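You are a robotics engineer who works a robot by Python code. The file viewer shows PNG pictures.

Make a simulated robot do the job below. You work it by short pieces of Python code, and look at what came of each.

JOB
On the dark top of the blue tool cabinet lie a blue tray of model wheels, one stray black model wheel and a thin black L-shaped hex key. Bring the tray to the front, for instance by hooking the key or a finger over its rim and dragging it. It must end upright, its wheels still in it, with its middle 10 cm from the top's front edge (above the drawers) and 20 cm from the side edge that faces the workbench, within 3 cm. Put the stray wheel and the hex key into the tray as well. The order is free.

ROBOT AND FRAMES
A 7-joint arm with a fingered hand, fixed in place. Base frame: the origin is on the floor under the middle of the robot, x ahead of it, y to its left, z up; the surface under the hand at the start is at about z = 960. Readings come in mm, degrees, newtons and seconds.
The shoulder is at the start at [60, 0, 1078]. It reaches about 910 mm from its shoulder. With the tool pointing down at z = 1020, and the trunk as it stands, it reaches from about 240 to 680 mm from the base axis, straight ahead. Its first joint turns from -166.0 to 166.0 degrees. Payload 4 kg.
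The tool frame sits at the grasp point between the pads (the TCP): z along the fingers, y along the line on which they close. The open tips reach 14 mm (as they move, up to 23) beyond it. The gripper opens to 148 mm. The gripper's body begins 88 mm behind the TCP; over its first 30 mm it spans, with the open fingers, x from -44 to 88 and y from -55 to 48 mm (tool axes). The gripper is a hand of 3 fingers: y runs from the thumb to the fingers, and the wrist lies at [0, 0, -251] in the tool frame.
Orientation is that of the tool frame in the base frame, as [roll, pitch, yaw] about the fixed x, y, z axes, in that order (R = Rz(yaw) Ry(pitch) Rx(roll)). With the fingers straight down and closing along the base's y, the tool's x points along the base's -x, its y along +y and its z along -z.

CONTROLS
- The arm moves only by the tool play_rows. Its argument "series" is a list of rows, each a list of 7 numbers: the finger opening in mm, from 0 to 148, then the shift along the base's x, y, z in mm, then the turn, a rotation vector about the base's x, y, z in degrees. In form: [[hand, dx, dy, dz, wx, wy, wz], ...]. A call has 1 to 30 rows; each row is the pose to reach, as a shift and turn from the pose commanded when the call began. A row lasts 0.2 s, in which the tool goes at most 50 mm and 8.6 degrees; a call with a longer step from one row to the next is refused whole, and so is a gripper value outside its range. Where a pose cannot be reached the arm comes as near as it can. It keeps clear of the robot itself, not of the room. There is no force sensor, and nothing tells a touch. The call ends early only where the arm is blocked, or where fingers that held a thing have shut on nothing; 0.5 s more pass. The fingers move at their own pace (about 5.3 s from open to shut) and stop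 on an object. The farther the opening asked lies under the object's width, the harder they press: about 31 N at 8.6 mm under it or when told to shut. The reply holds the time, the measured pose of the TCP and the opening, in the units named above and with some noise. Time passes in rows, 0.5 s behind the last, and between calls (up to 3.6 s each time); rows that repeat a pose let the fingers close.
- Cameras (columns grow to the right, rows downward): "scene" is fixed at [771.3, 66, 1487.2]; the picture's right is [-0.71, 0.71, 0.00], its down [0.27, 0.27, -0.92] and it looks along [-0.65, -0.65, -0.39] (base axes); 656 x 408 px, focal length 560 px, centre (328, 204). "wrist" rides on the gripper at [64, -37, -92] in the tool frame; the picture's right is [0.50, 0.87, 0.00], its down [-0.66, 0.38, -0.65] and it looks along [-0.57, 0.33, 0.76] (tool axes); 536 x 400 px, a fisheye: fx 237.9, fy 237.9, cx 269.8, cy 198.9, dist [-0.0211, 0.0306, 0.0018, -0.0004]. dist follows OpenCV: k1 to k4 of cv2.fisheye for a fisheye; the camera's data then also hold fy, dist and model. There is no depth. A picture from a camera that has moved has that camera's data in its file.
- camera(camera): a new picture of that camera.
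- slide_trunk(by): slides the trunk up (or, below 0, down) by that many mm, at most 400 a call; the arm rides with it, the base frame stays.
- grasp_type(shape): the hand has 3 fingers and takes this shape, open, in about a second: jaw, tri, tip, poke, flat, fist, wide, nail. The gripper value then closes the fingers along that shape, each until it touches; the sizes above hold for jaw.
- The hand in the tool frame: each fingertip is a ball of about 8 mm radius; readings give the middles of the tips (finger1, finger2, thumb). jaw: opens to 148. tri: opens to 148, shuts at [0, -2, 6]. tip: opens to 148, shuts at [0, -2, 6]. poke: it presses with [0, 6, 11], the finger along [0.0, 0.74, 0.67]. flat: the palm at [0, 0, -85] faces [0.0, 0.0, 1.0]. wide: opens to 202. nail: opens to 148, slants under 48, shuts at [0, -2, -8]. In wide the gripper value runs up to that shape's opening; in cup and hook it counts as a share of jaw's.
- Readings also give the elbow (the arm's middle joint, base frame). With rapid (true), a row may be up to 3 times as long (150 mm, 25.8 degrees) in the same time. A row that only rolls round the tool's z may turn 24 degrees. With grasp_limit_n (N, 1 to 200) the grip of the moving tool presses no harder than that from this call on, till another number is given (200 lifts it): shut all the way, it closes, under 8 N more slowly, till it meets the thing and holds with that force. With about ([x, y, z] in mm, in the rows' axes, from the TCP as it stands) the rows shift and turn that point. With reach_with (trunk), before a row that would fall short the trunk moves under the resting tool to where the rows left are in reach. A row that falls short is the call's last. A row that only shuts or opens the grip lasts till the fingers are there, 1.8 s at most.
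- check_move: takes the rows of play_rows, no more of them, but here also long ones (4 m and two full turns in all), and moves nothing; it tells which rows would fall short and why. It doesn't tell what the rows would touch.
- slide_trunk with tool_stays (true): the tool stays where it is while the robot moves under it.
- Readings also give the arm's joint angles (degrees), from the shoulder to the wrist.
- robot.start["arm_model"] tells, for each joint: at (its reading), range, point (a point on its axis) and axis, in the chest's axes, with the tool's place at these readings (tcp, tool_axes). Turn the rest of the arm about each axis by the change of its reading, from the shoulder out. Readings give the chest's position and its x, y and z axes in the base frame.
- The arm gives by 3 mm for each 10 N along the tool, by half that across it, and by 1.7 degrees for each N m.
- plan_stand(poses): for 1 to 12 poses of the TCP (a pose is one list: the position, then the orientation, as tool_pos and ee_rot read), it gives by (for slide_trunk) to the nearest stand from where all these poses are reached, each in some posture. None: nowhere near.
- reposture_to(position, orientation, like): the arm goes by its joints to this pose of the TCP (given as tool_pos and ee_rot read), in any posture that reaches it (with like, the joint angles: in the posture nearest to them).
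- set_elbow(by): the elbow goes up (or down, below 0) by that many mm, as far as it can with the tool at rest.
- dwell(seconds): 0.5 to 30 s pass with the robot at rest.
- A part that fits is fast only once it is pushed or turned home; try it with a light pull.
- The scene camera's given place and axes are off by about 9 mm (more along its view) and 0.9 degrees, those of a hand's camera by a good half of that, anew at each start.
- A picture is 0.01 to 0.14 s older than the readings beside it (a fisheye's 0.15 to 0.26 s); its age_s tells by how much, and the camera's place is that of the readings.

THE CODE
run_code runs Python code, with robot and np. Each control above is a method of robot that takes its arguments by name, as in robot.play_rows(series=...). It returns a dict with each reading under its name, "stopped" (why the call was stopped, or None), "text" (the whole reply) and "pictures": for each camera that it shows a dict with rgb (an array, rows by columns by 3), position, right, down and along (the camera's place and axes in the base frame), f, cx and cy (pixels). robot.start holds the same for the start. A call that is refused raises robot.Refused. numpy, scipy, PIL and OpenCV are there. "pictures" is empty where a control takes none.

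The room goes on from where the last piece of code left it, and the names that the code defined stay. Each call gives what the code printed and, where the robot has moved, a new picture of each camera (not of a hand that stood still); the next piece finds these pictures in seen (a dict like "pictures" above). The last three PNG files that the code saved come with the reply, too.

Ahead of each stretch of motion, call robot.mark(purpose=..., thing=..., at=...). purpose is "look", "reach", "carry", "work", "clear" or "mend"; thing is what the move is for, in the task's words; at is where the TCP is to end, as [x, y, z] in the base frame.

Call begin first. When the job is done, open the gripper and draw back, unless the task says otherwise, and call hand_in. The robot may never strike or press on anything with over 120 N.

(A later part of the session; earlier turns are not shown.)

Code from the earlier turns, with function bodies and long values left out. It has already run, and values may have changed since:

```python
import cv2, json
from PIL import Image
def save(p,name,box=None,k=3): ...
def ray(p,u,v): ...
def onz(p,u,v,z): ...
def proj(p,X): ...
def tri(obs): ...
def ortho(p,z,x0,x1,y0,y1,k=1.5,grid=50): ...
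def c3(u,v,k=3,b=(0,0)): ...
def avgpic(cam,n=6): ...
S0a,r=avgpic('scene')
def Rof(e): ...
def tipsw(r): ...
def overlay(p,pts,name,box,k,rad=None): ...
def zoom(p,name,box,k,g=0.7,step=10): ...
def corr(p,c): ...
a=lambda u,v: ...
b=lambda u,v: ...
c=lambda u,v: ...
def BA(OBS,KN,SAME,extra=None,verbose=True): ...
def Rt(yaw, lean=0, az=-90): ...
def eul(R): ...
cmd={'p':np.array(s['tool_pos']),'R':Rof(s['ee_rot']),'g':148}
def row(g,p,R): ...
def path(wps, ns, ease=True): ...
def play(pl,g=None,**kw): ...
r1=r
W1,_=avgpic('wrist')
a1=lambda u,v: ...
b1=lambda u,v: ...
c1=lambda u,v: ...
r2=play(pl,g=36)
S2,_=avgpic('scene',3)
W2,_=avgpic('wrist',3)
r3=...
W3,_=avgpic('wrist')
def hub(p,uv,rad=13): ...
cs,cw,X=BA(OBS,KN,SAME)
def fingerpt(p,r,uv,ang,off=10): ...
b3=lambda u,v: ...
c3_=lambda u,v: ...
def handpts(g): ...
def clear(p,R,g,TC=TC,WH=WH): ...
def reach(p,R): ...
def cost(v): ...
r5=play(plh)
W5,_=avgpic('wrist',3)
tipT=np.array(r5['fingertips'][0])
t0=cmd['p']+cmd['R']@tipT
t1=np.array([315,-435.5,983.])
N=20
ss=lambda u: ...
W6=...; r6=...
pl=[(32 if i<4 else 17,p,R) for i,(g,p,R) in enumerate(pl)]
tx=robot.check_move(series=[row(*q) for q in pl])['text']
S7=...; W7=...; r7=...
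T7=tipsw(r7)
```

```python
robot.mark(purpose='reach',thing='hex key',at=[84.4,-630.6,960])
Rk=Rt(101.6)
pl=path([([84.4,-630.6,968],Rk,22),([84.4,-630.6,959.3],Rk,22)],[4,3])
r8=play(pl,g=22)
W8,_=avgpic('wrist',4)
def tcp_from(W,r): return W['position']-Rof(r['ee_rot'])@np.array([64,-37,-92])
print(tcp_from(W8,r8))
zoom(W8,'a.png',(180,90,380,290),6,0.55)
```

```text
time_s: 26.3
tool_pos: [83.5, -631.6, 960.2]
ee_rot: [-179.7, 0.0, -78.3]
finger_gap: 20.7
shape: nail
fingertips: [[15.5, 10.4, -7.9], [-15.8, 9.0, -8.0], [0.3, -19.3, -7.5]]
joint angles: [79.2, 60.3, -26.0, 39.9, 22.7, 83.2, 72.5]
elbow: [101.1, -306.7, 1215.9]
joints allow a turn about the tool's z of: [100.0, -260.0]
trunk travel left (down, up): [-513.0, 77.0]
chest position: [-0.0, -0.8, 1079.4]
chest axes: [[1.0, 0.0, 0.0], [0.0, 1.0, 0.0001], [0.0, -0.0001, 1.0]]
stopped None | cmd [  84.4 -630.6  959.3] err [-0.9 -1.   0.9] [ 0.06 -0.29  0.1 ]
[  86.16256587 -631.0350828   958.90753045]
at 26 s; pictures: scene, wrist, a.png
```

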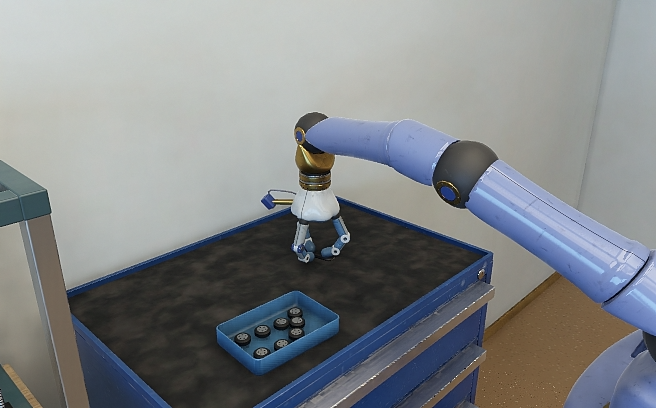

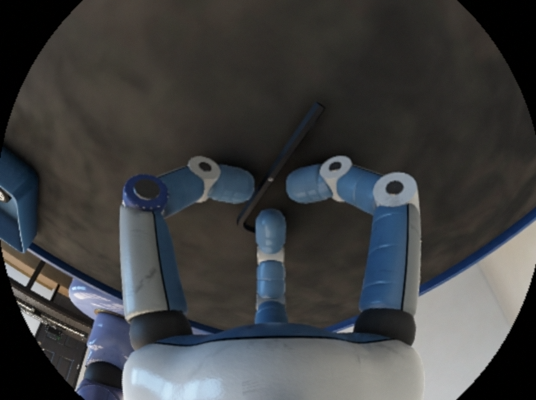

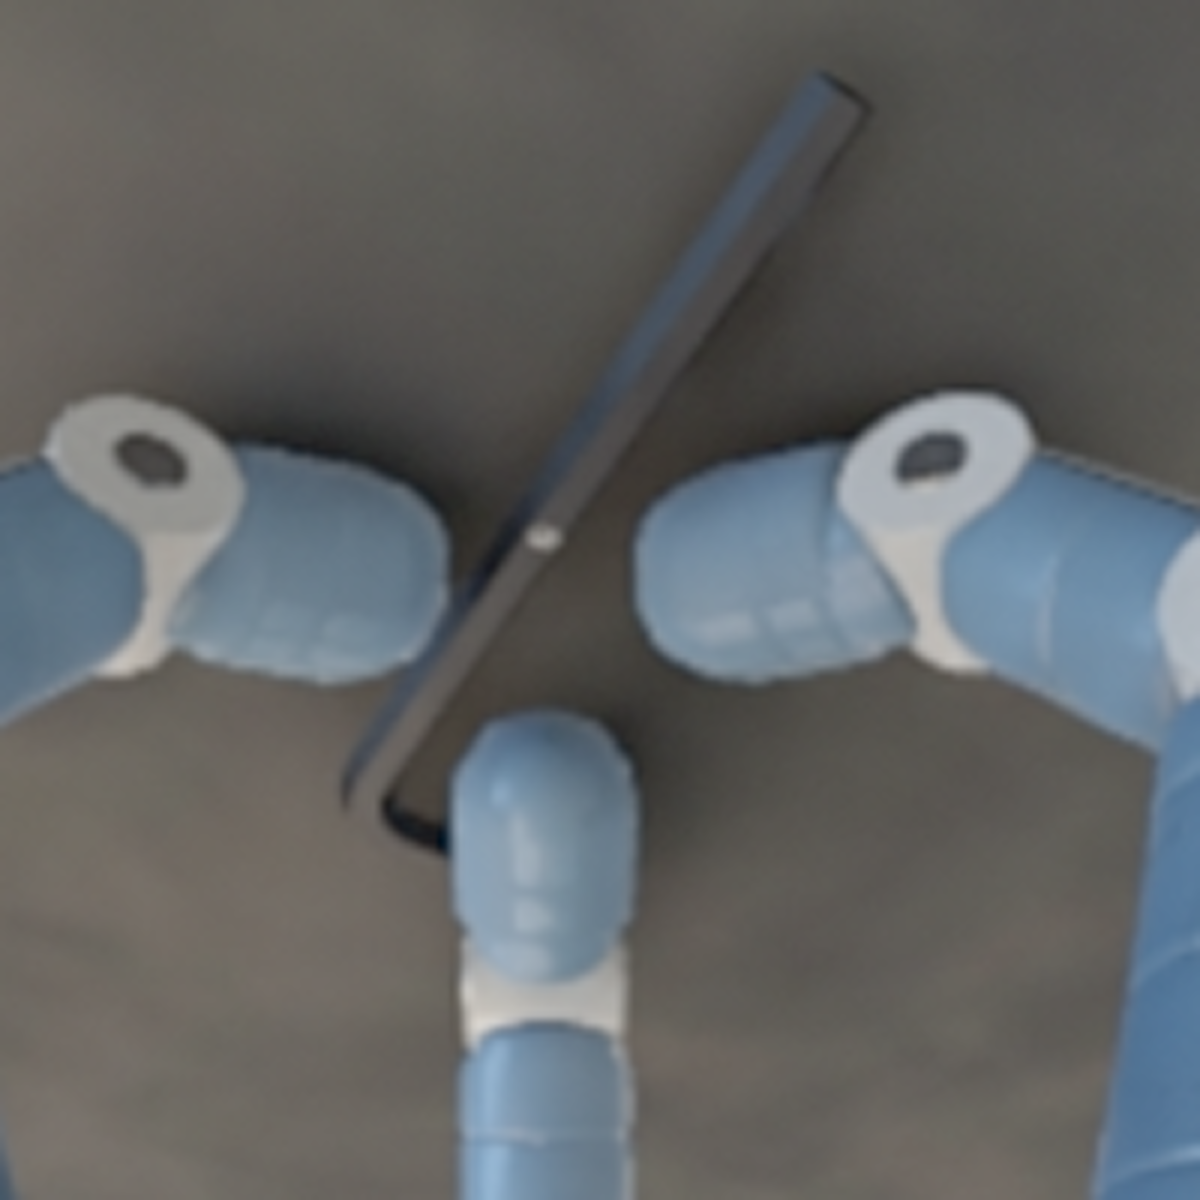

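```python
def spot(p,uv,rad=5):
    g=np.asarray(p['rgb'],float)[...,0];yy,xx=np.mgrid[:g.shape[0],:g.shape[1]];m=(xx-uv[0])**2+(yy-uv[1])**2<rad**2
    w=np.clip(g-(g[m].max()+np.median(g[m]))/2,0,None)*m;return ((w*xx).sum()/w.sum(),(w*yy).sum()/w.sum())
m7=spot(W7,(286,149));m8=spot(W8,(270,179));m1=spot(W1,(419,20))
print(tri([(corr(W7,cw),*m7),(corr(W8,cw),*m8)]),tri([(corr(W1,cw),*m1),(corr(W8,cw),*m8)]),tri([(corr(W1,cw),*m1),(corr(W7,cw),*m7)]))
def og(W,z,bx):
    g=ortho(corr(W,cw if W.get('model') else cs),z,*bx,2,0).astype(np.float32).mean(2);g=np.log(g+1)
    return cv2.GaussianBlur(g,(0,0),1.5)-cv2.GaussianBlur(g,(0,0),14)
for A,B_,bx in ((W7,W8,(50,170,-715,-655)),(W7,W8,(95,185,-720,-640)),(W1,W2,(150,280,-640,-575))):
    a_,b_=og(A,959,bx),og(B_,959,bx)
    cc,M=cv2.findTransformECC(a_,b_,np.eye(2,3,dtype=np.float32),cv2.MOTION_AFFINE,(3,200,1e-6))
    sc=np.sqrt(np.linalg.det(M[:,:2]));ha,hb=corr(A,cw)['position'][2],corr(B_,cw)['position'][2]
    zs=np.arange(945,975,.1);f=((hb-959)/(hb-zs))/((ha-959)/(ha-zs))
    print(round(cc,2),M.round(3).tolist(),'z',zs[np.argmin(abs(f-sc))].round(1))
S8,_=avgpic('scene',4);zoom(S8,'a.png',(275,210,365,280),12,0.5);zoom(S2,'b.png',(255,255,345,325),12,0.5)
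```

```text
(array([  91.9, -640.8,  966.5]), [1.5, 1.5]) (array([  91. , -637.7,  961.2]), [0.1, 0.1]) (array([  87. , -638. ,  956.4]), [1.0, 1.0])
0.95 [[1.0369999408721924, -0.23499999940395355, 8.39900016784668], [-0.03500000014901161, 1.1059999465942383, -6.449999809265137]] z 974.9
Traceback (most recent call last):
  File "code23", line 12, in <module>
    cc,M=cv2.findTransformECC(a_,b_,np.eye(2,3,dtype=np.float32),cv2.MOTION_AFFINE,(3,200,1e-6))
         ~~~~~~~~~~~~~~~~~~~~^^^^^^^^^^^^^^^^^^^^^^^^^^^^^^^^^^^^^^^^^^^^^^^^^^^^^^^^^^^^^^^^^^^
cv2.error: OpenCV(4.12.0) /io/opencv/modules/video/src/ecc.cpp:589: error: (-7:Iterations do not converge) The algorithm stopped before its convergence. The correlation is going to be minimized. Images may be uncorrelated or non-overlapped in function 'findTransformECC'
at 26 s; pictures: none, as the robot has not moved
```

```python
S8,_=avgpic('scene',4)
W8c=corr(W8,cw);e8=lambda u,v:c3(u,v,6,(180,90))
p8=tcp_from(W8,r8);R8=Rof(r8['ee_rot'])
pts=[]
for z in (956,959,962):
    q=[onz(W8c,*e8(843,92),z),onz(W8c,*m8,z),onz(W8c,*e8(368,815),z)];print(z,np.round(q,1).tolist(),np.linalg.norm(q[0]-q[2]));pts+=q
S8g=dict(S8);S8g['rgb']=255*(S8['rgb']/255)**0.5
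overlay(corr(S8g,cs),pts+list(p8+np.array(r8['fingertips'])@R8.T),'a.png',(280,220,360,275),16)
S0g=dict(S0a);S0g['rgb']=255*(S0a['rgb']/255)**0.5
overlay(corr(S0g,cs),pts,'b.png',(280,220,360,275),16)
zoom(W2,'c.png',(180,90,380,290),6,0.55)
```

```text
956 [[100.0, -683.7, 956.0], [88.4, -634.8, 956.0], [77.8, -593.2, 956.0]] 93.09342341244194
959 [[101.1, -684.0, 959.0], [89.8, -636.4, 959.0], [79.6, -596.0, 959.0]] 90.50719145835816
962 [[102.3, -684.2, 962.0], [91.3, -638.1, 962.0], [81.4, -598.8, 962.0]] 87.92095950427426
at 26 s; pictures: a.png, b.png, c.png
```

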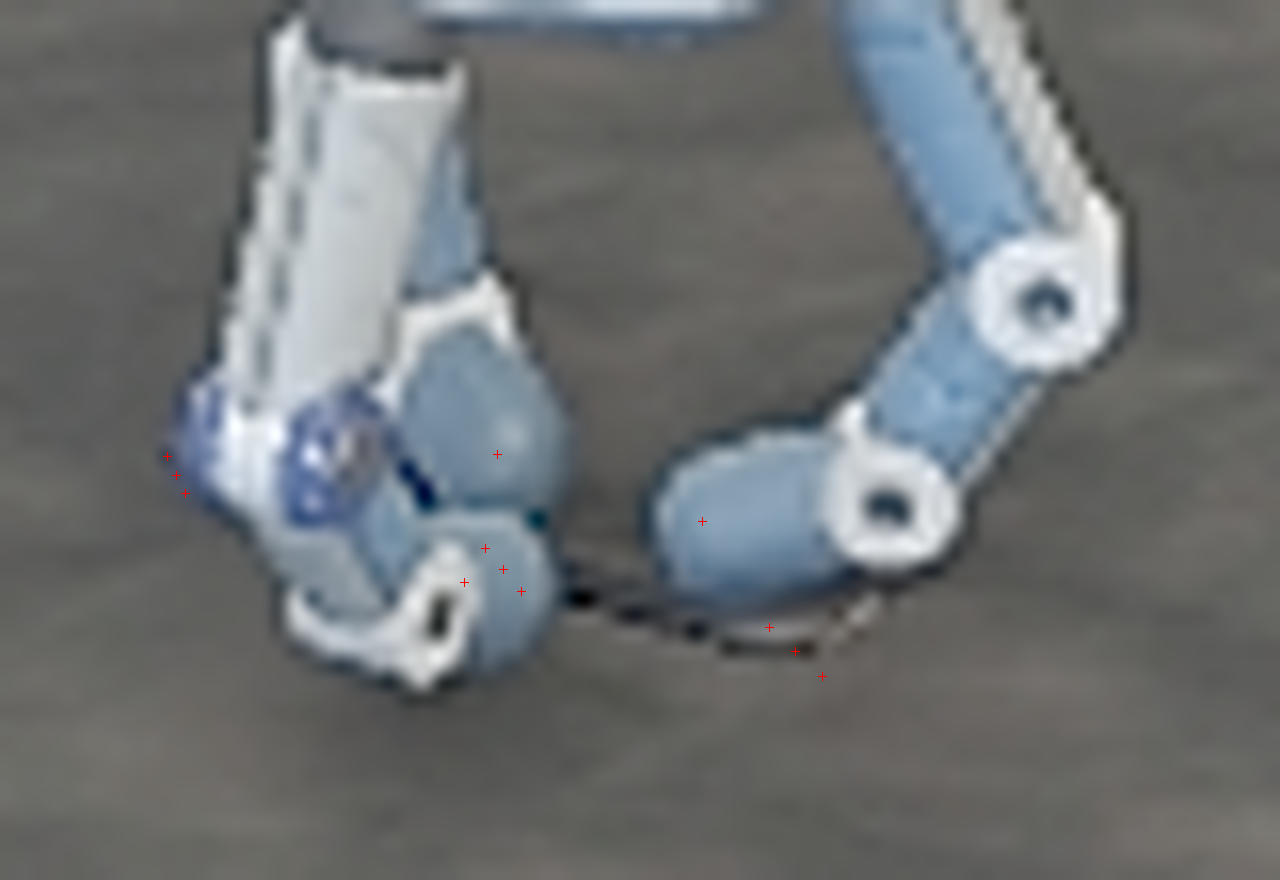

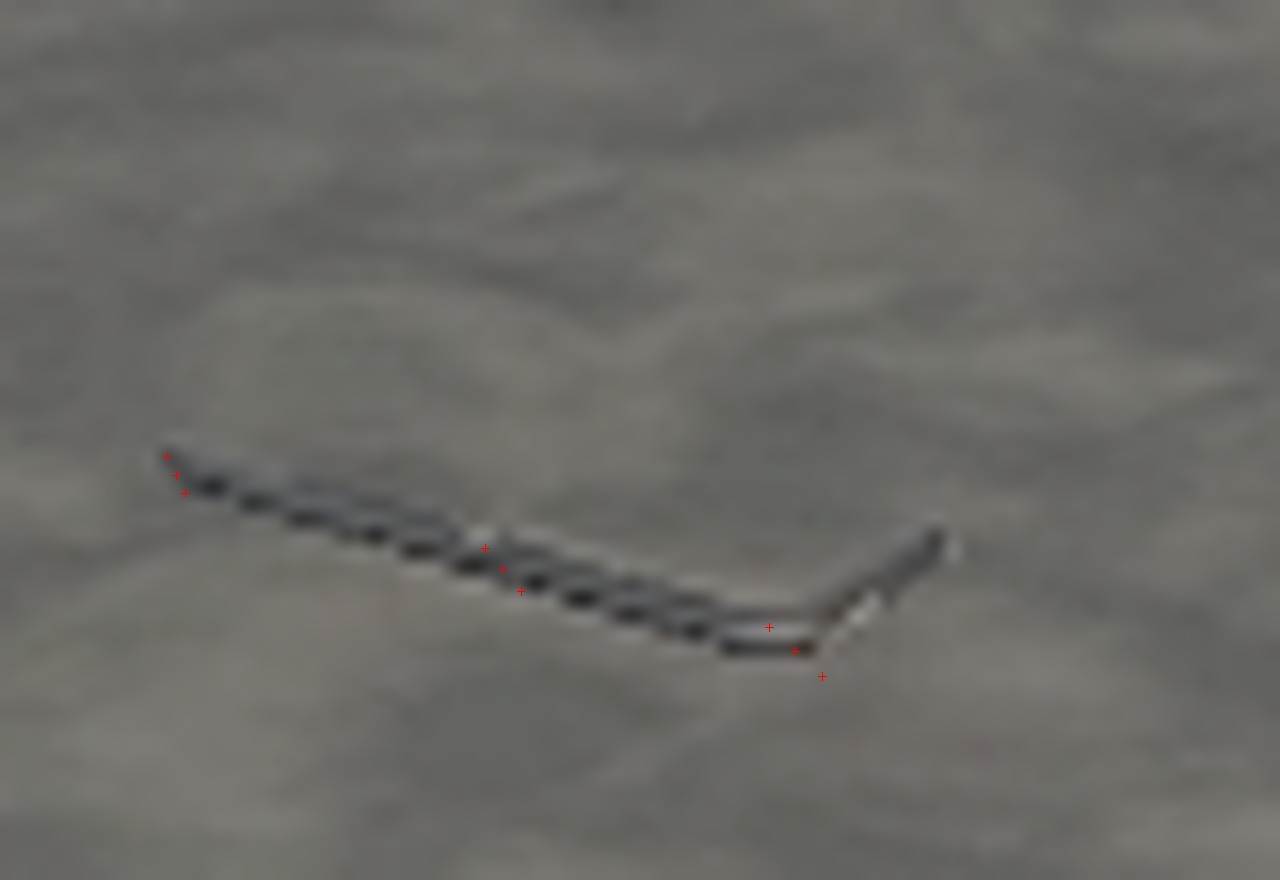

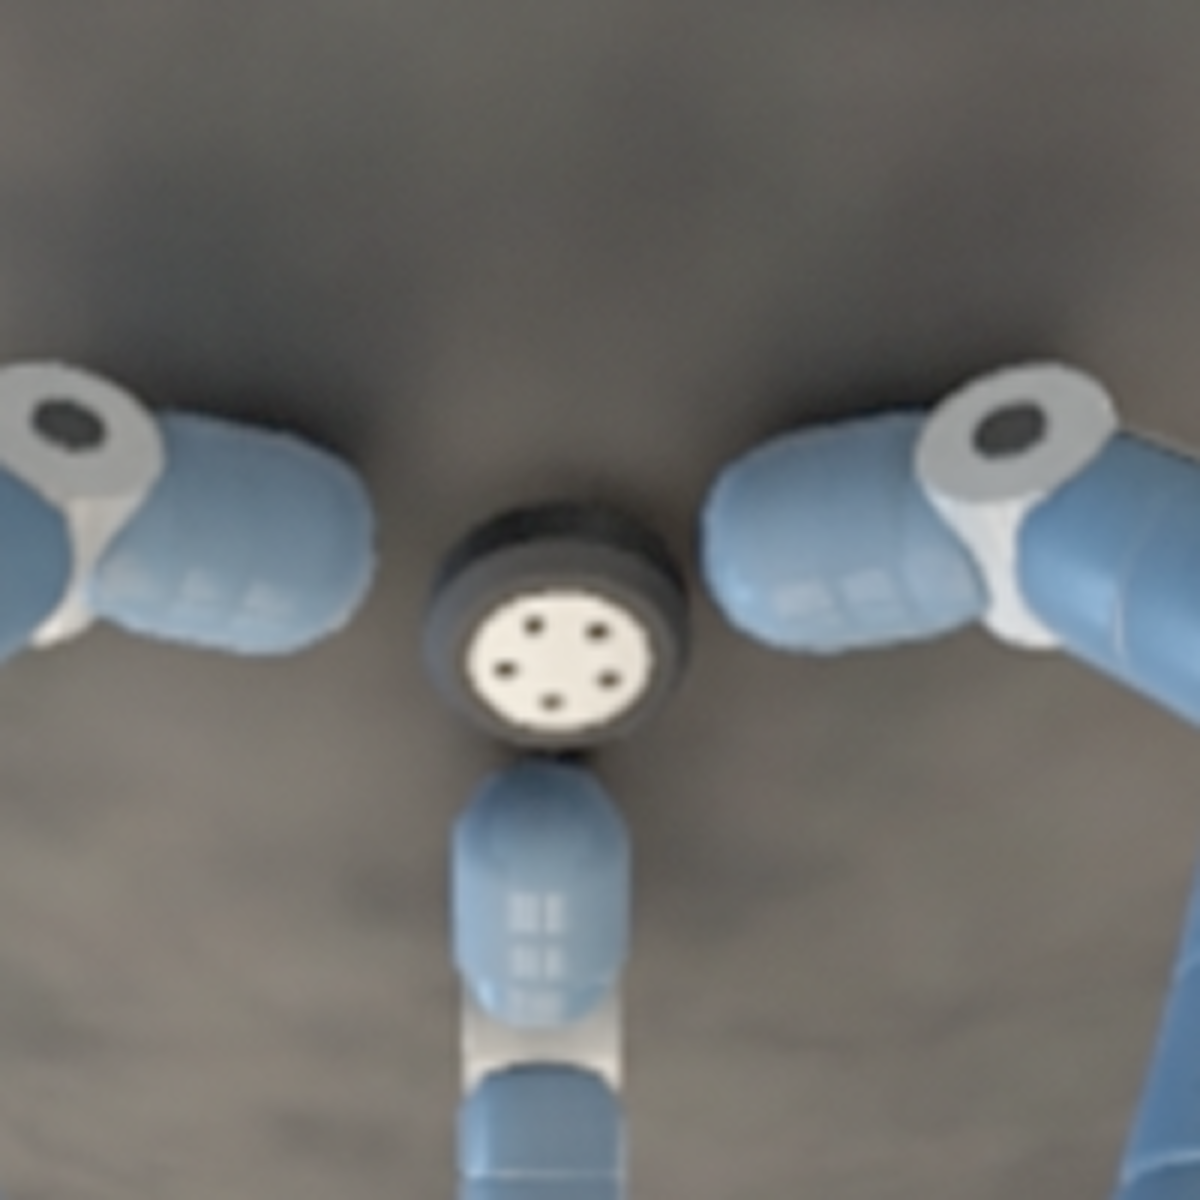

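```python
robot.mark(purpose='reach',thing='hex key',at=[85,-630.5,958])
pk=np.array([85.0,-630.5,957.3])
r9=play([(22,pk,Rk),(22,pk,Rk),(0,pk,Rk)],grasp_limit_n=5)
W9,_=avgpic('wrist',3);print(tcp_from(W9,r9))
zoom(W9,'a.png',(180,90,380,290),6,0.55)
```

```text
time_s: 28.3
tool_pos: [84.4, -630.9, 958.2]
ee_rot: [-179.8, -0.1, -78.3]
finger_gap: 5.0
shape: nail
fingertips: [[6.7, 4.3, -8.3], [-7.5, 5.2, -8.0], [-0.4, -11.9, -9.4]]
joint angles: [79.0, 60.1, -26.1, 40.6, 22.7, 82.7, 72.5]
elbow: [101.5, -307.1, 1218.2]
joints allow a turn about the tool's z of: [100.0, -260.0]
trunk travel left (down, up): [-513.0, 77.0]
chest position: [-0.2, -0.5, 1079.3]
chest axes: [[1.0, 0.0, 0.0002], [0.0, 1.0, -0.0002], [-0.0002, 0.0002, 1.0]]
stopped None | cmd [  85.  -630.5  957.3] err [-0.6 -0.4  0.9] [-0.06 -0.22  0.1 ]
[  84.83768426 -629.62525048  958.0598457 ]
at 28 s; pictures: scene, wrist, a.png
```

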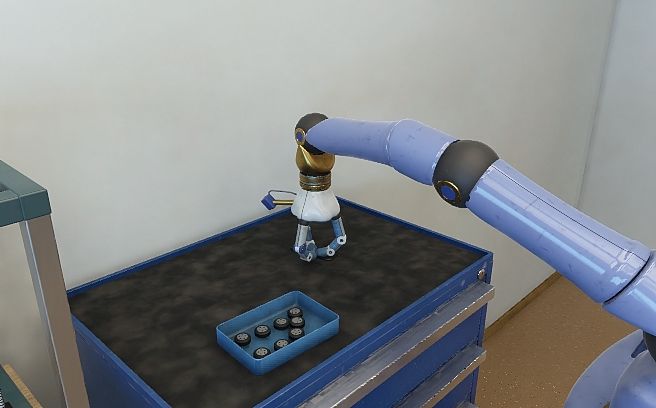

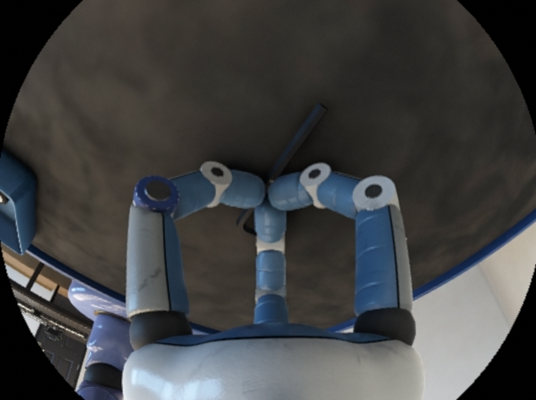

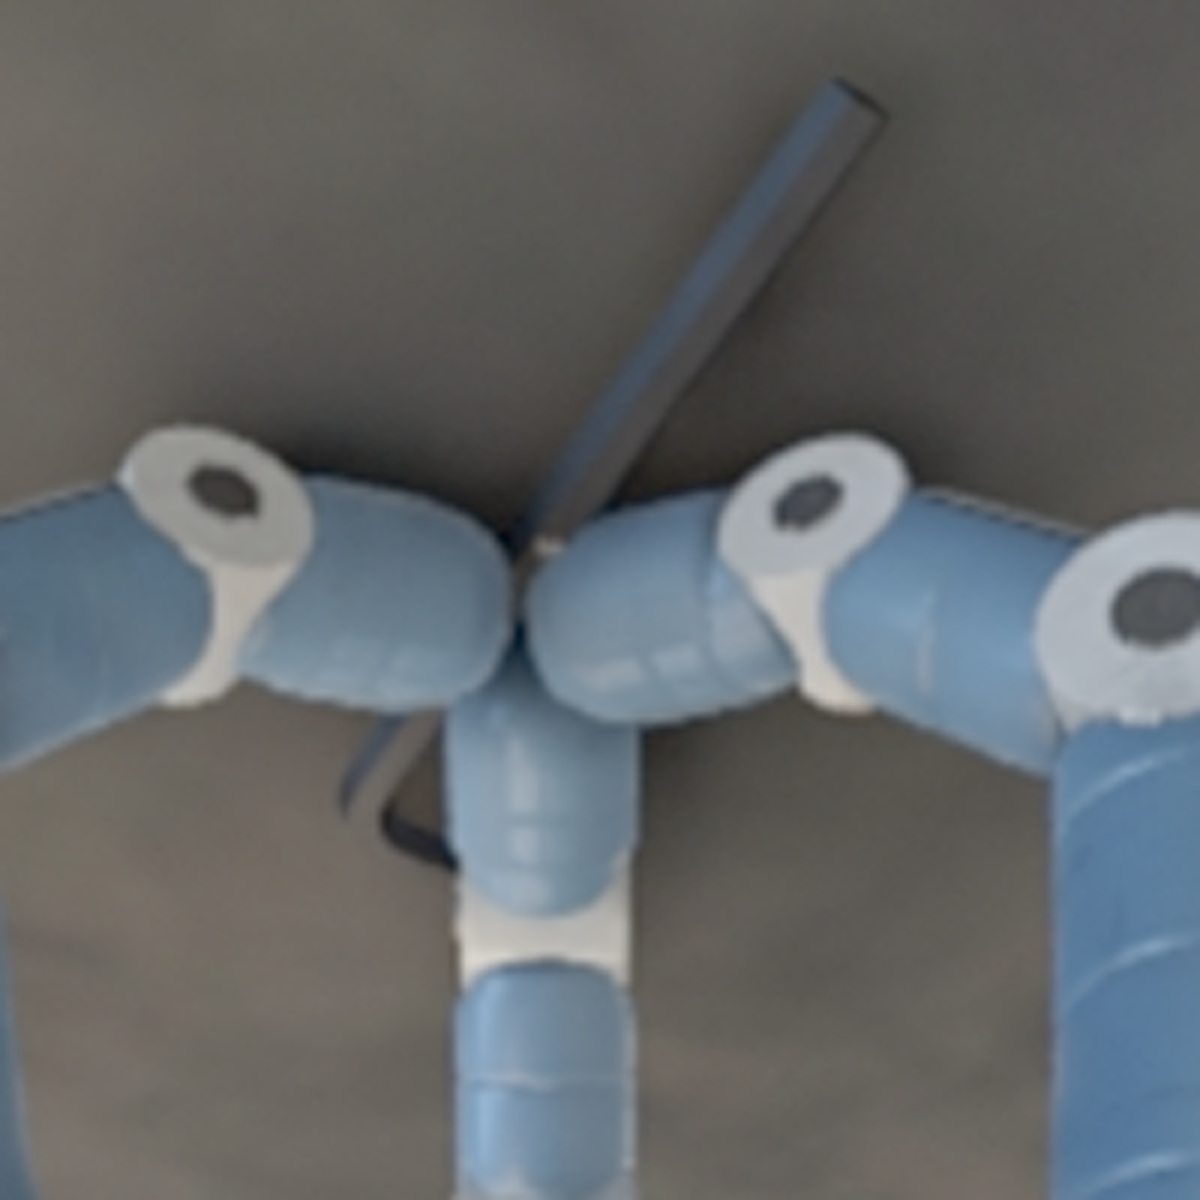

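```python
robot.mark(purpose='carry',thing='hex key',at=[305,-478,977])
r10=play([(0,pk+[0,0,dz],Rk) for dz in (5,13,21,29)],g=0)
W10,_=avgpic('wrist',3);S10,_=avgpic('scene',3)
zoom(W10,'a.png',(180,90,380,290),6,0.55);zoom(S10,'b.png',(275,200,365,275),12,0.5)
```

```text
time_s: 29.4
tool_pos: [83.7, -630.8, 987.4]
ee_rot: [-179.7, -0.1, -78.3]
finger_gap: 4.3
shape: nail
fingertips: [[7.7, 4.4, -7.5], [-7.5, 5.2, -8.0], [0.5, -10.6, -8.4]]
joint angles: [80.0, 59.9, -26.1, 35.7, 22.5, 87.5, 73.4]
elbow: [99.8, -307.1, 1218.0]
joints allow a turn about the tool's z of: [100.0, -260.0]
trunk travel left (down, up): [-513.0, 77.0]
chest position: [-0.1, -0.8, 1079.3]
chest axes: [[1.0, 0.0, 0.0001], [0.0, 1.0, 0.0001], [-0.0001, -0.0001, 1.0]]
stopped None | cmd [  85.  -630.5  986.3] err [-1.3 -0.3  1.1] [-0.04 -0.31  0.1 ]
at 29 s; pictures: scene, wrist, a.png, b.png
```

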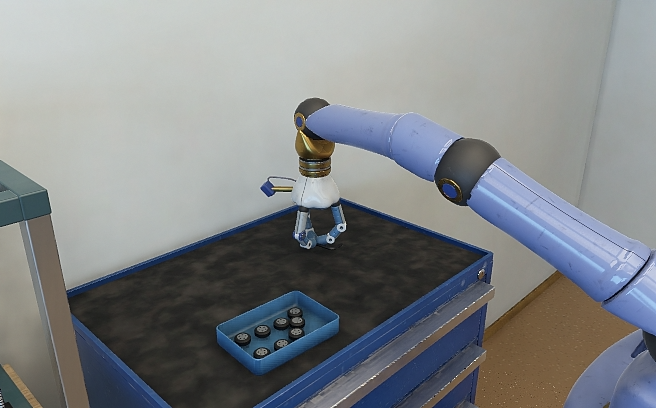

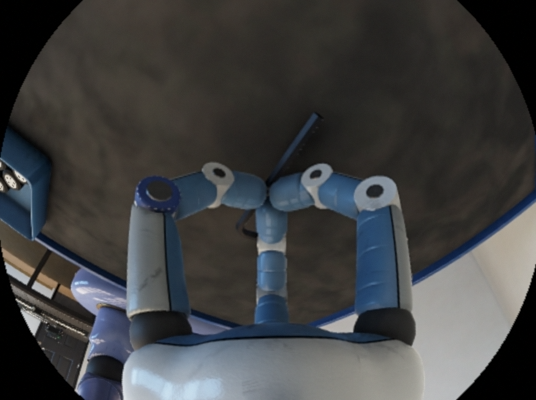

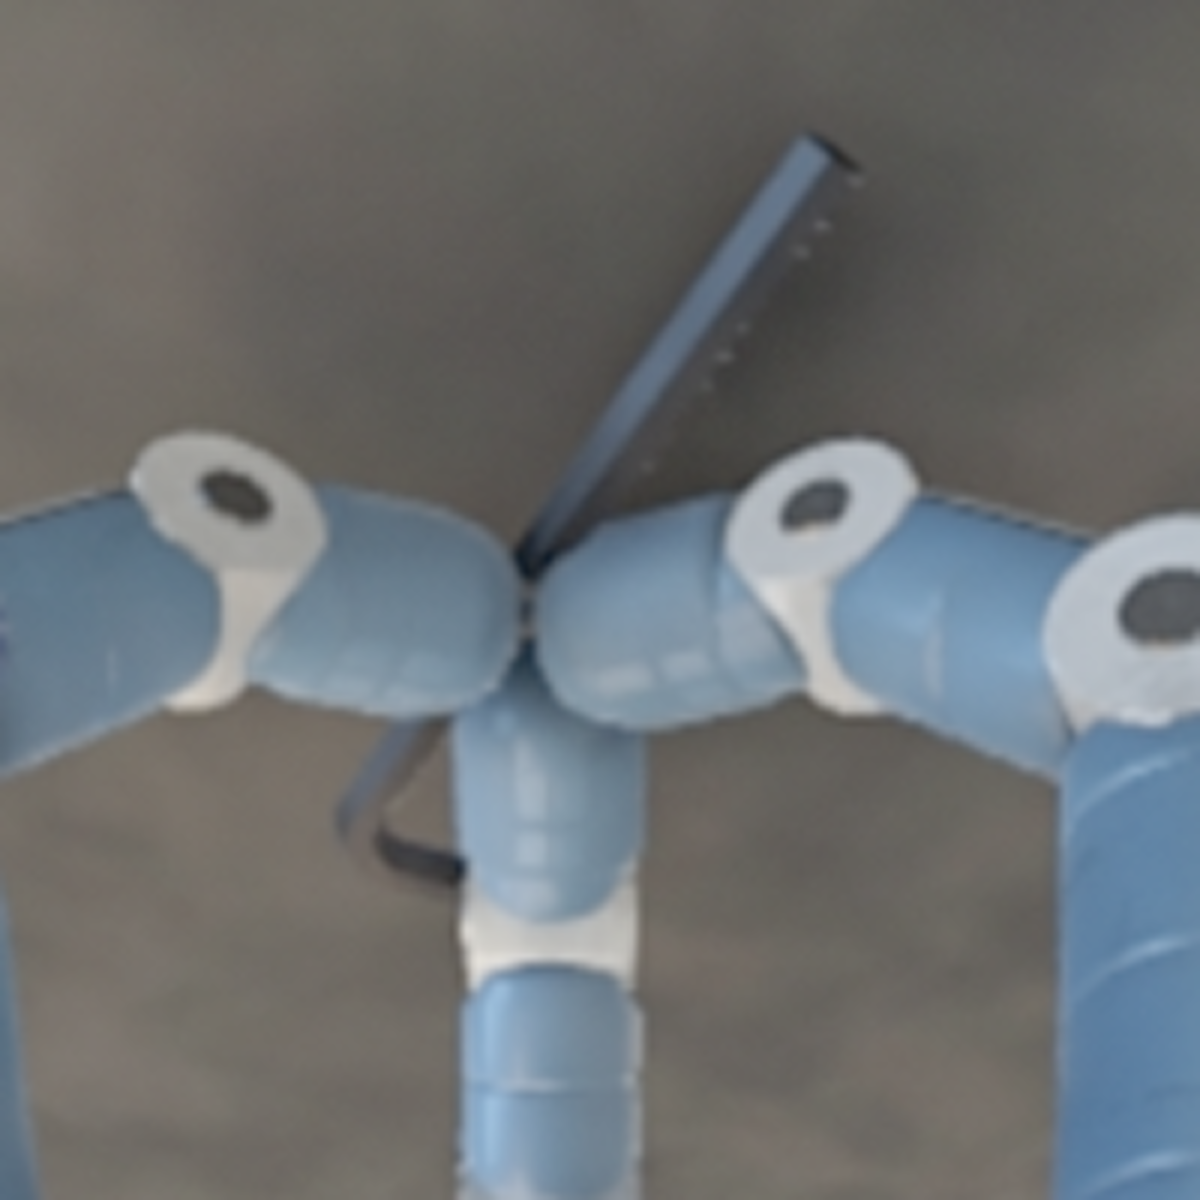

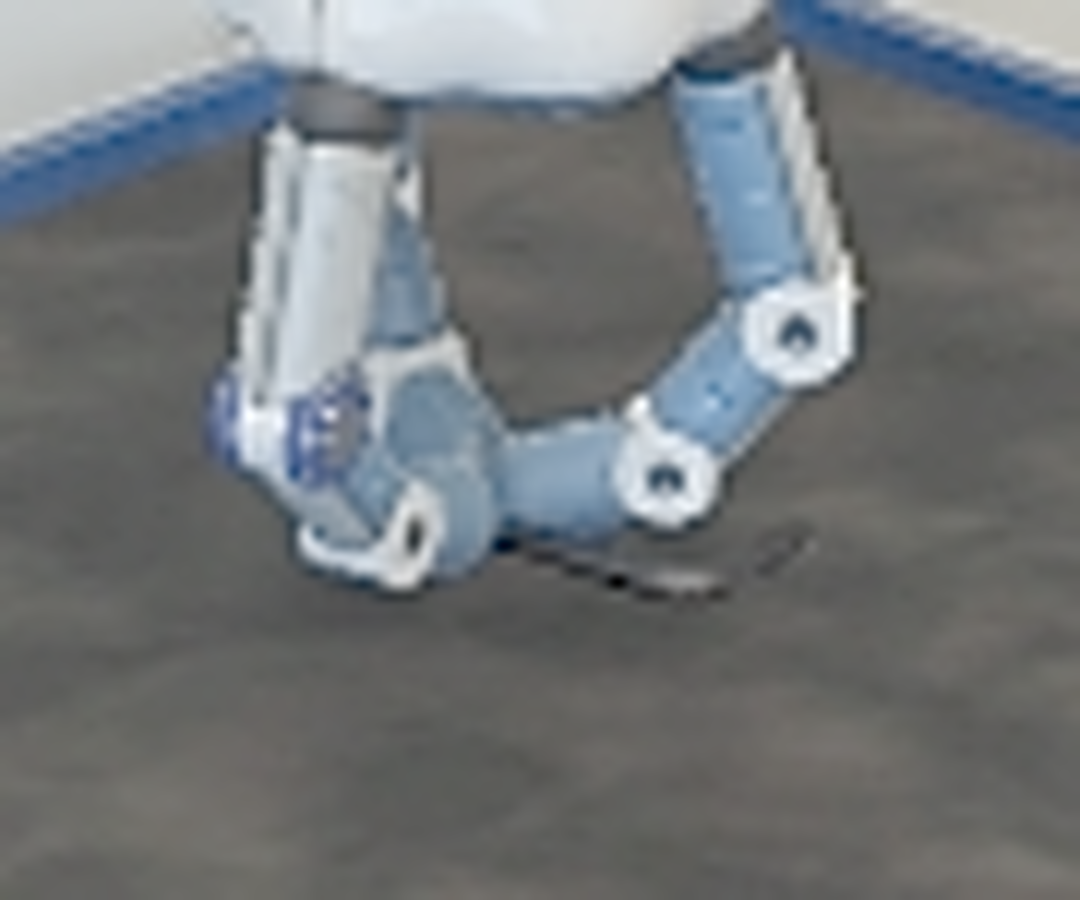

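```python
S10c=corr(S10,cs);W10c=corr(W10,cw)
WH2=[]
for xy in [(310,-441),(342,-437),(375,-442),(289,-462),(275,-483),(308,-478),(340,-484),(372,-489)]:
    WH2.append(onz(S10c,*proj(S10c,[*xy,990]),973)[:2])
WH2=np.array(WH2);print(WH2.round(1))
s10=lambda u,v:c3(u,v,12,(275,200))
p10=tcp_from(W10,r10);R10=Rof(r10['ee_rot'])
kb,e=tri([(S10c,*s10(690,582)),(W10c,*e8(365,845))]);print('bend',R10.T@(kb-p10),e)
print('end',R10.T@(onz(W10c,*e8(835,152),p10[2]+4)-p10))
for z in (-15,-10,-5,0): print(z,(R10.T@(onz(S10c,*s10(812,537),p10[2]+z)-p10)).round(1))
```

```text
[[ 294.3 -458.4]
 [ 327.4 -454.3]
 [ 361.5 -459.5]
 [ 272.6 -480.2]
 [ 258.1 -501.9]
 [ 292.2 -496.7]
 [ 325.3 -502.9]
 [ 358.4 -508.1]]
bend [-39.31717918   0.53119001  -0.37543854] [0.4, 0.4]
end [51.24893842 -3.02736703 -3.89476193]
-15 [-32.6  49.3  14.7]
-10 [-37.6  41.    9.7]
-5 [-42.6  32.6   4.8]
0 [-47.5  24.2  -0.2]
at 29 s; pictures: none, as the robot has not moved
```

```python
pd=np.array([321.5,-479.5,976.5]);Rd=Rt(144)
pl=path([([105,-612,1012],Rt(105),0),([220,-535,1026],Rt(126),0),([319,-481,1012],Rd,0),(pd,Rd,0)],[4,5,6,6])
tx=robot.check_move(series=[row(*q) for q in pl])['text'];print(tx)
if tx.startswith('every'):
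    robot.mark(purpose='carry',thing='hex key',at=pd.tolist())
    r11=play(pl,g=0)
    W11,_=avgpic('wrist',2);zoom(W11,'a.png',(60,0,480,320),3,0.7)
```

```text
every row is in reach
fingertips at the last pose, as now bent (base frame): [[324.0, -488.0, 985.0], [313.0, -479.0, 985.0], [328.0, -471.0, 986.0]]
time_s: 33.9
tool_pos: [321.1, -478.8, 977.3]
ee_rot: [-179.8, 0.0, -36.2]
finger_gap: 4.3
shape: nail
fingertips: [[7.7, 4.4, -7.5], [-7.5, 5.2, -8.0], [0.5, -10.6, -8.4]]
joint angles: [49.7, 39.0, -19.1, 75.5, 13.1, 67.7, 56.3]
elbow: [201.8, -192.1, 1316.9]
joints allow a turn about the tool's z of: [130.0, -260.0]
trunk travel left (down, up): [-513.0, 77.0]
chest position: [0.1, -0.8, 1079.3]
chest axes: [[1.0, 0.0, -0.0001], [0.0, 1.0, 0.0001], [0.0001, -0.0001, 1.0]]
stopped None | cmd [ 321.5 -479.5  976.5] err [-0.4  0.7  0.8] [ 0.16 -0.12 -0.2 ]
at 34 s; pictures: scene, wrist, a.png
```

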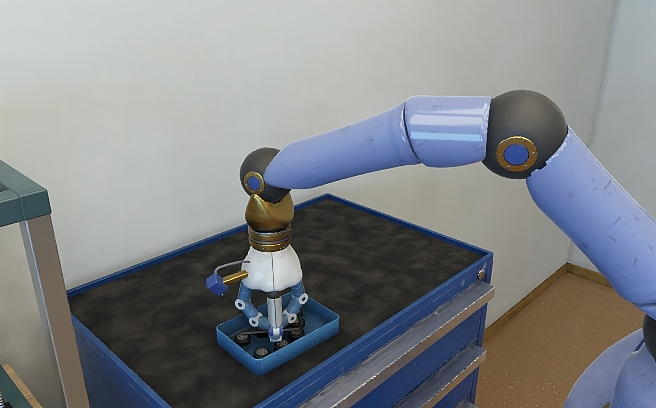

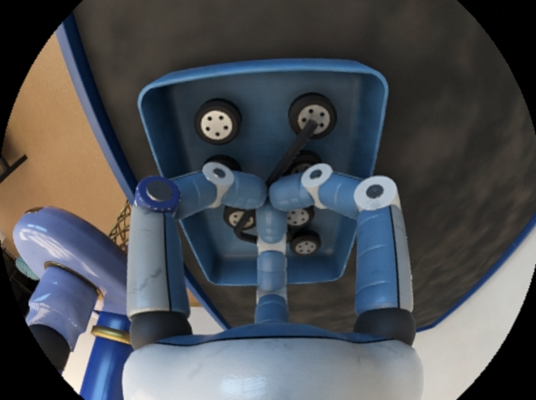

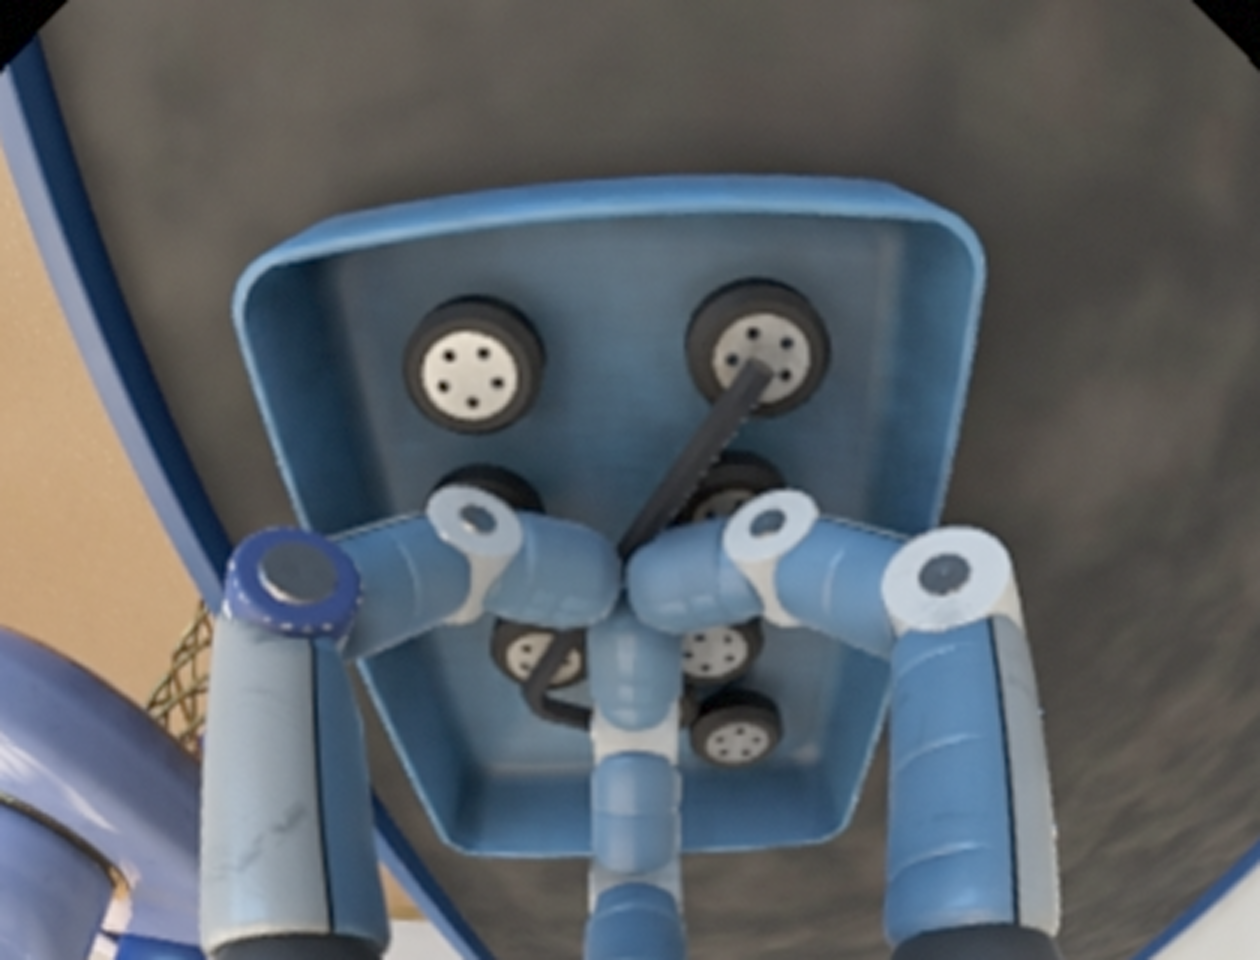

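```python
pe=np.array([300,-465,1120.])
robot.mark(purpose='clear',thing='hex key',at=pe.tolist())
up=path([(pd+[0,0,35],Rd,16),(pe,Rd,70)],[4,7])
pl=[(16,pd,Rd)]+[(16 if i<3 else 70,p,R) for i,(g,p,R) in enumerate(up)]
r12=play(pl)
W12,_=avgpic('wrist',4);S12,_=avgpic('scene',4)
zoom(S12,'a.png',(200,275,360,390),8,0.7)
Image.fromarray(ortho(corr(W12,cw),990,200,560,-600,-340,3,20)).save('b.png')
Image.fromarray(ortho(corr(W12,cw),969,200,560,-600,-340,3,20)).save('c.png')
```

```text
time_s: 37.4
tool_pos: [299.8, -464.2, 1119.8]
ee_rot: [-179.8, -0.1, -36.2]
finger_gap: 69.8
shape: nail
fingertips: [[37.3, 21.7, 3.9], [-37.2, 21.3, 5.4], [-0.2, -42.8, 3.8]]
joint angles: [50.3, 30.8, -21.3, 63.7, 10.9, 87.4, 56.8]
elbow: [178.6, -162.7, 1347.9]
joints allow a turn about the tool's z of: [130.0, -250.0]
trunk travel left (down, up): [-513.0, 77.0]
chest position: [-0.0, -0.7, 1079.3]
chest axes: [[1.0, 0.0, 0.0], [0.0, 1.0, 0.0], [0.0, 0.0, 1.0]]
stopped None | cmd [ 300. -465. 1120.] err [-0.2  0.8 -0.2] [ 0.1 -0.2 -0.2]
at 37 s; pictures: scene, wrist, a.png, b.png, c.png
```

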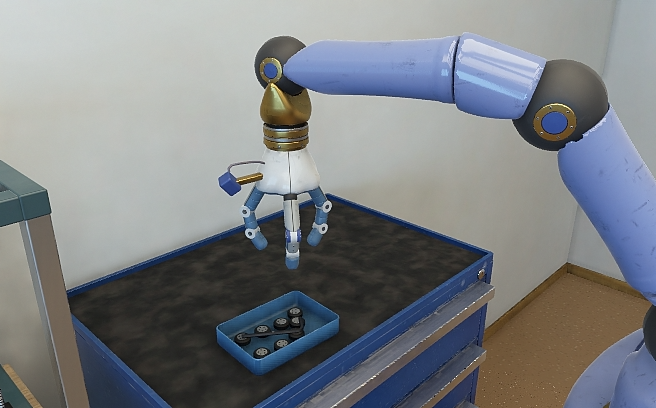

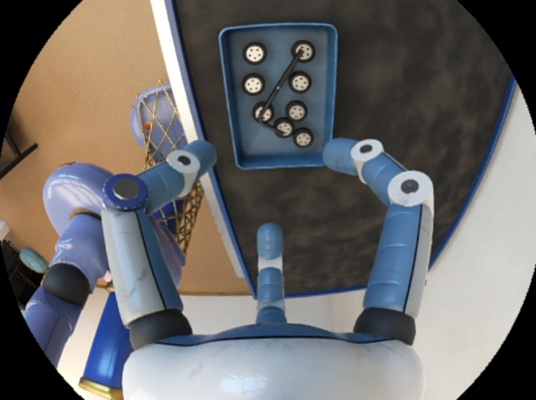

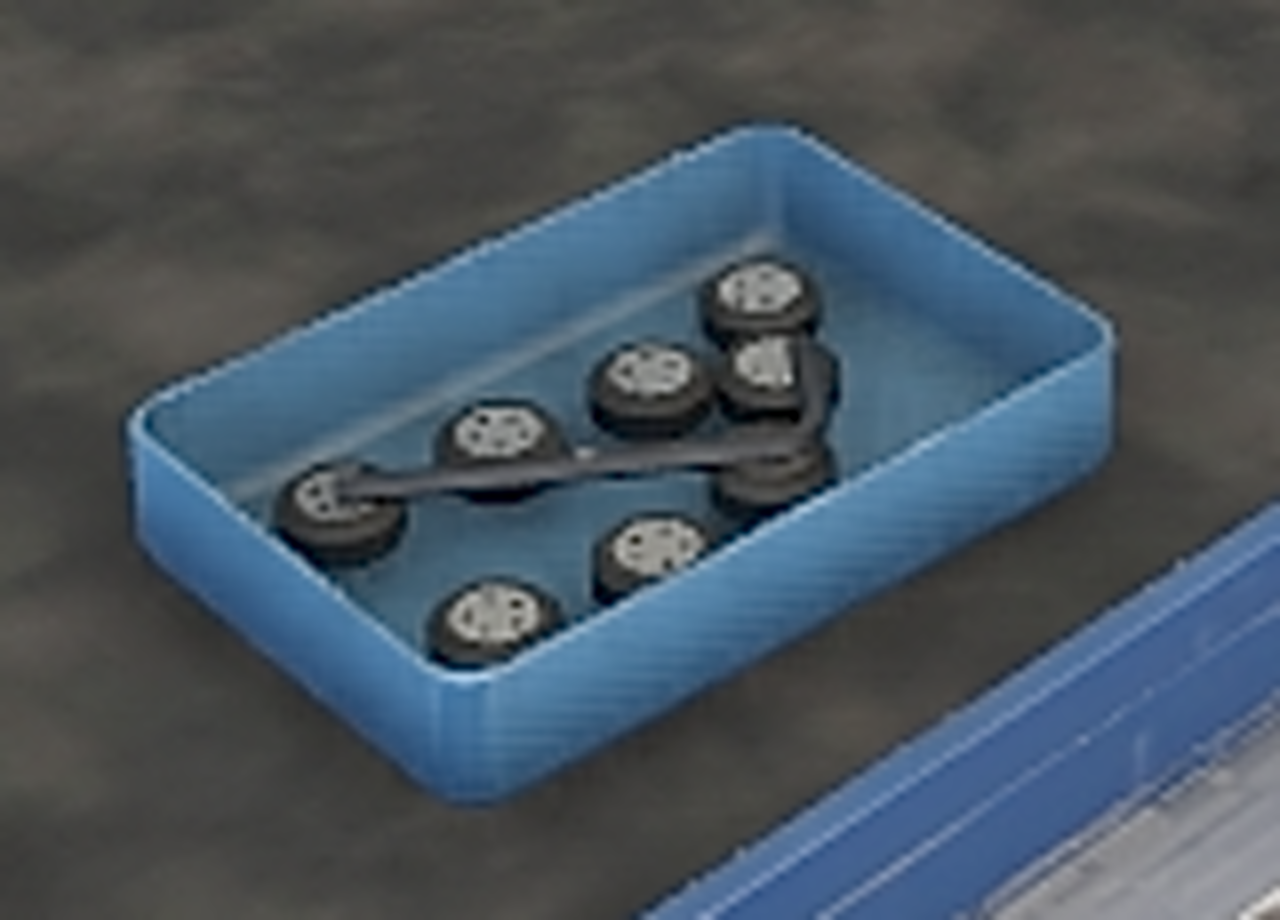

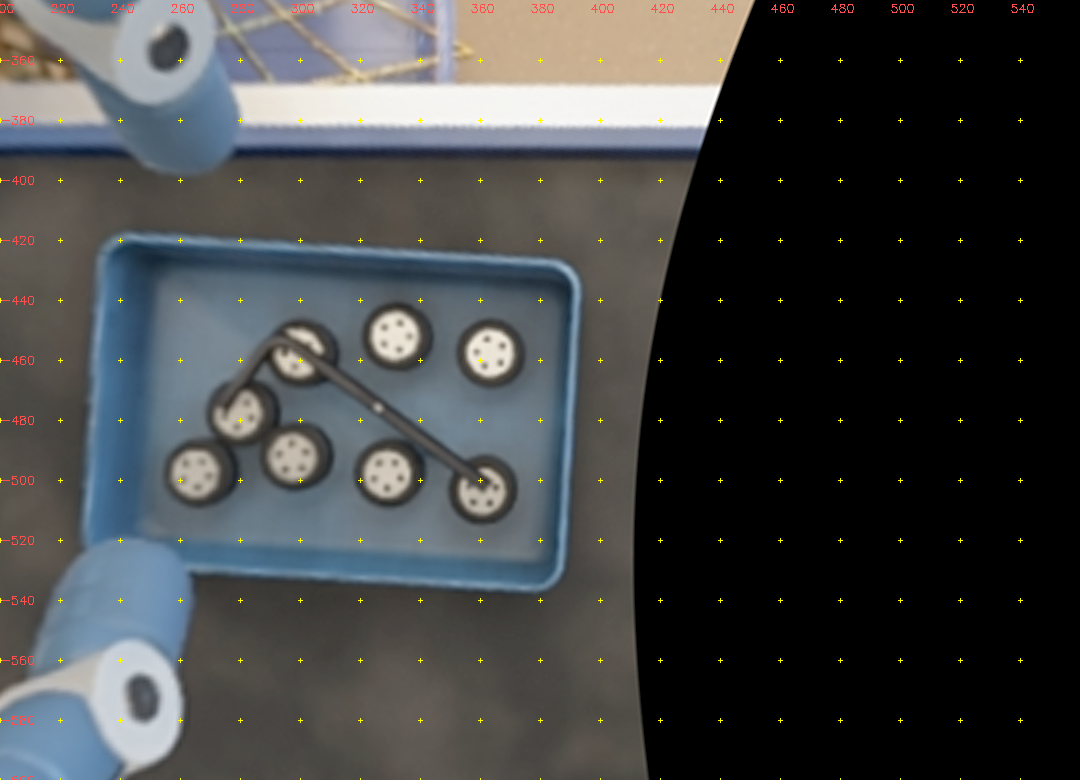

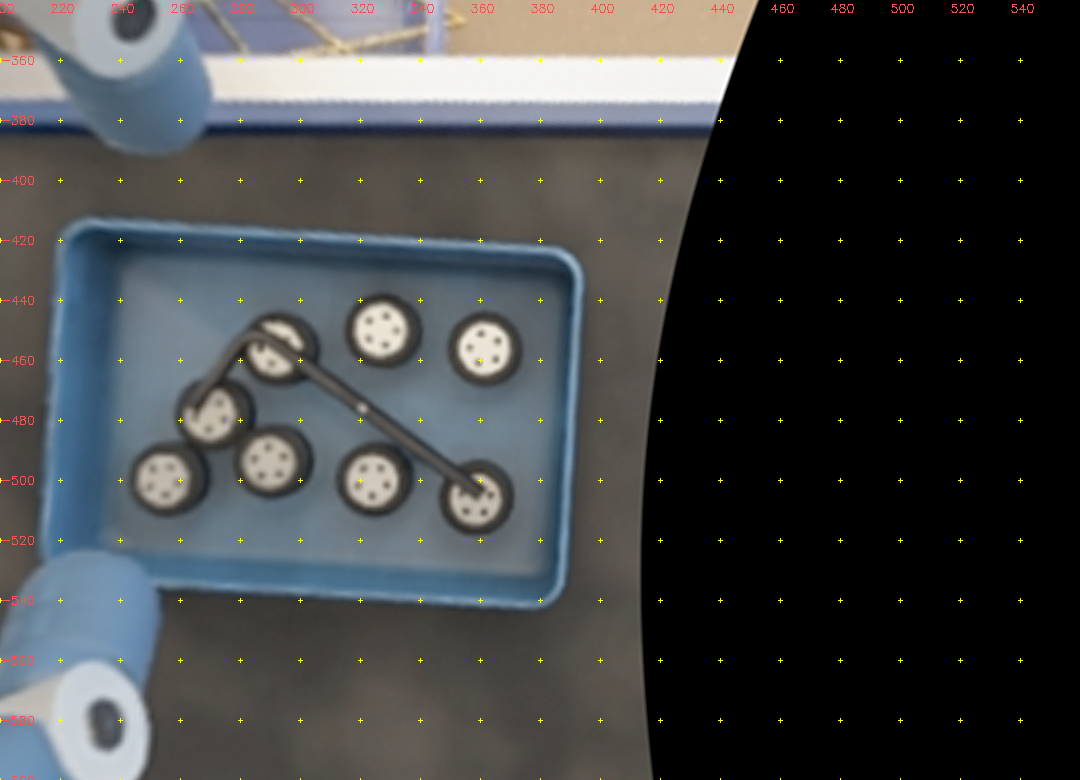

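Request:
hand_in()

```text
Handed in.
```

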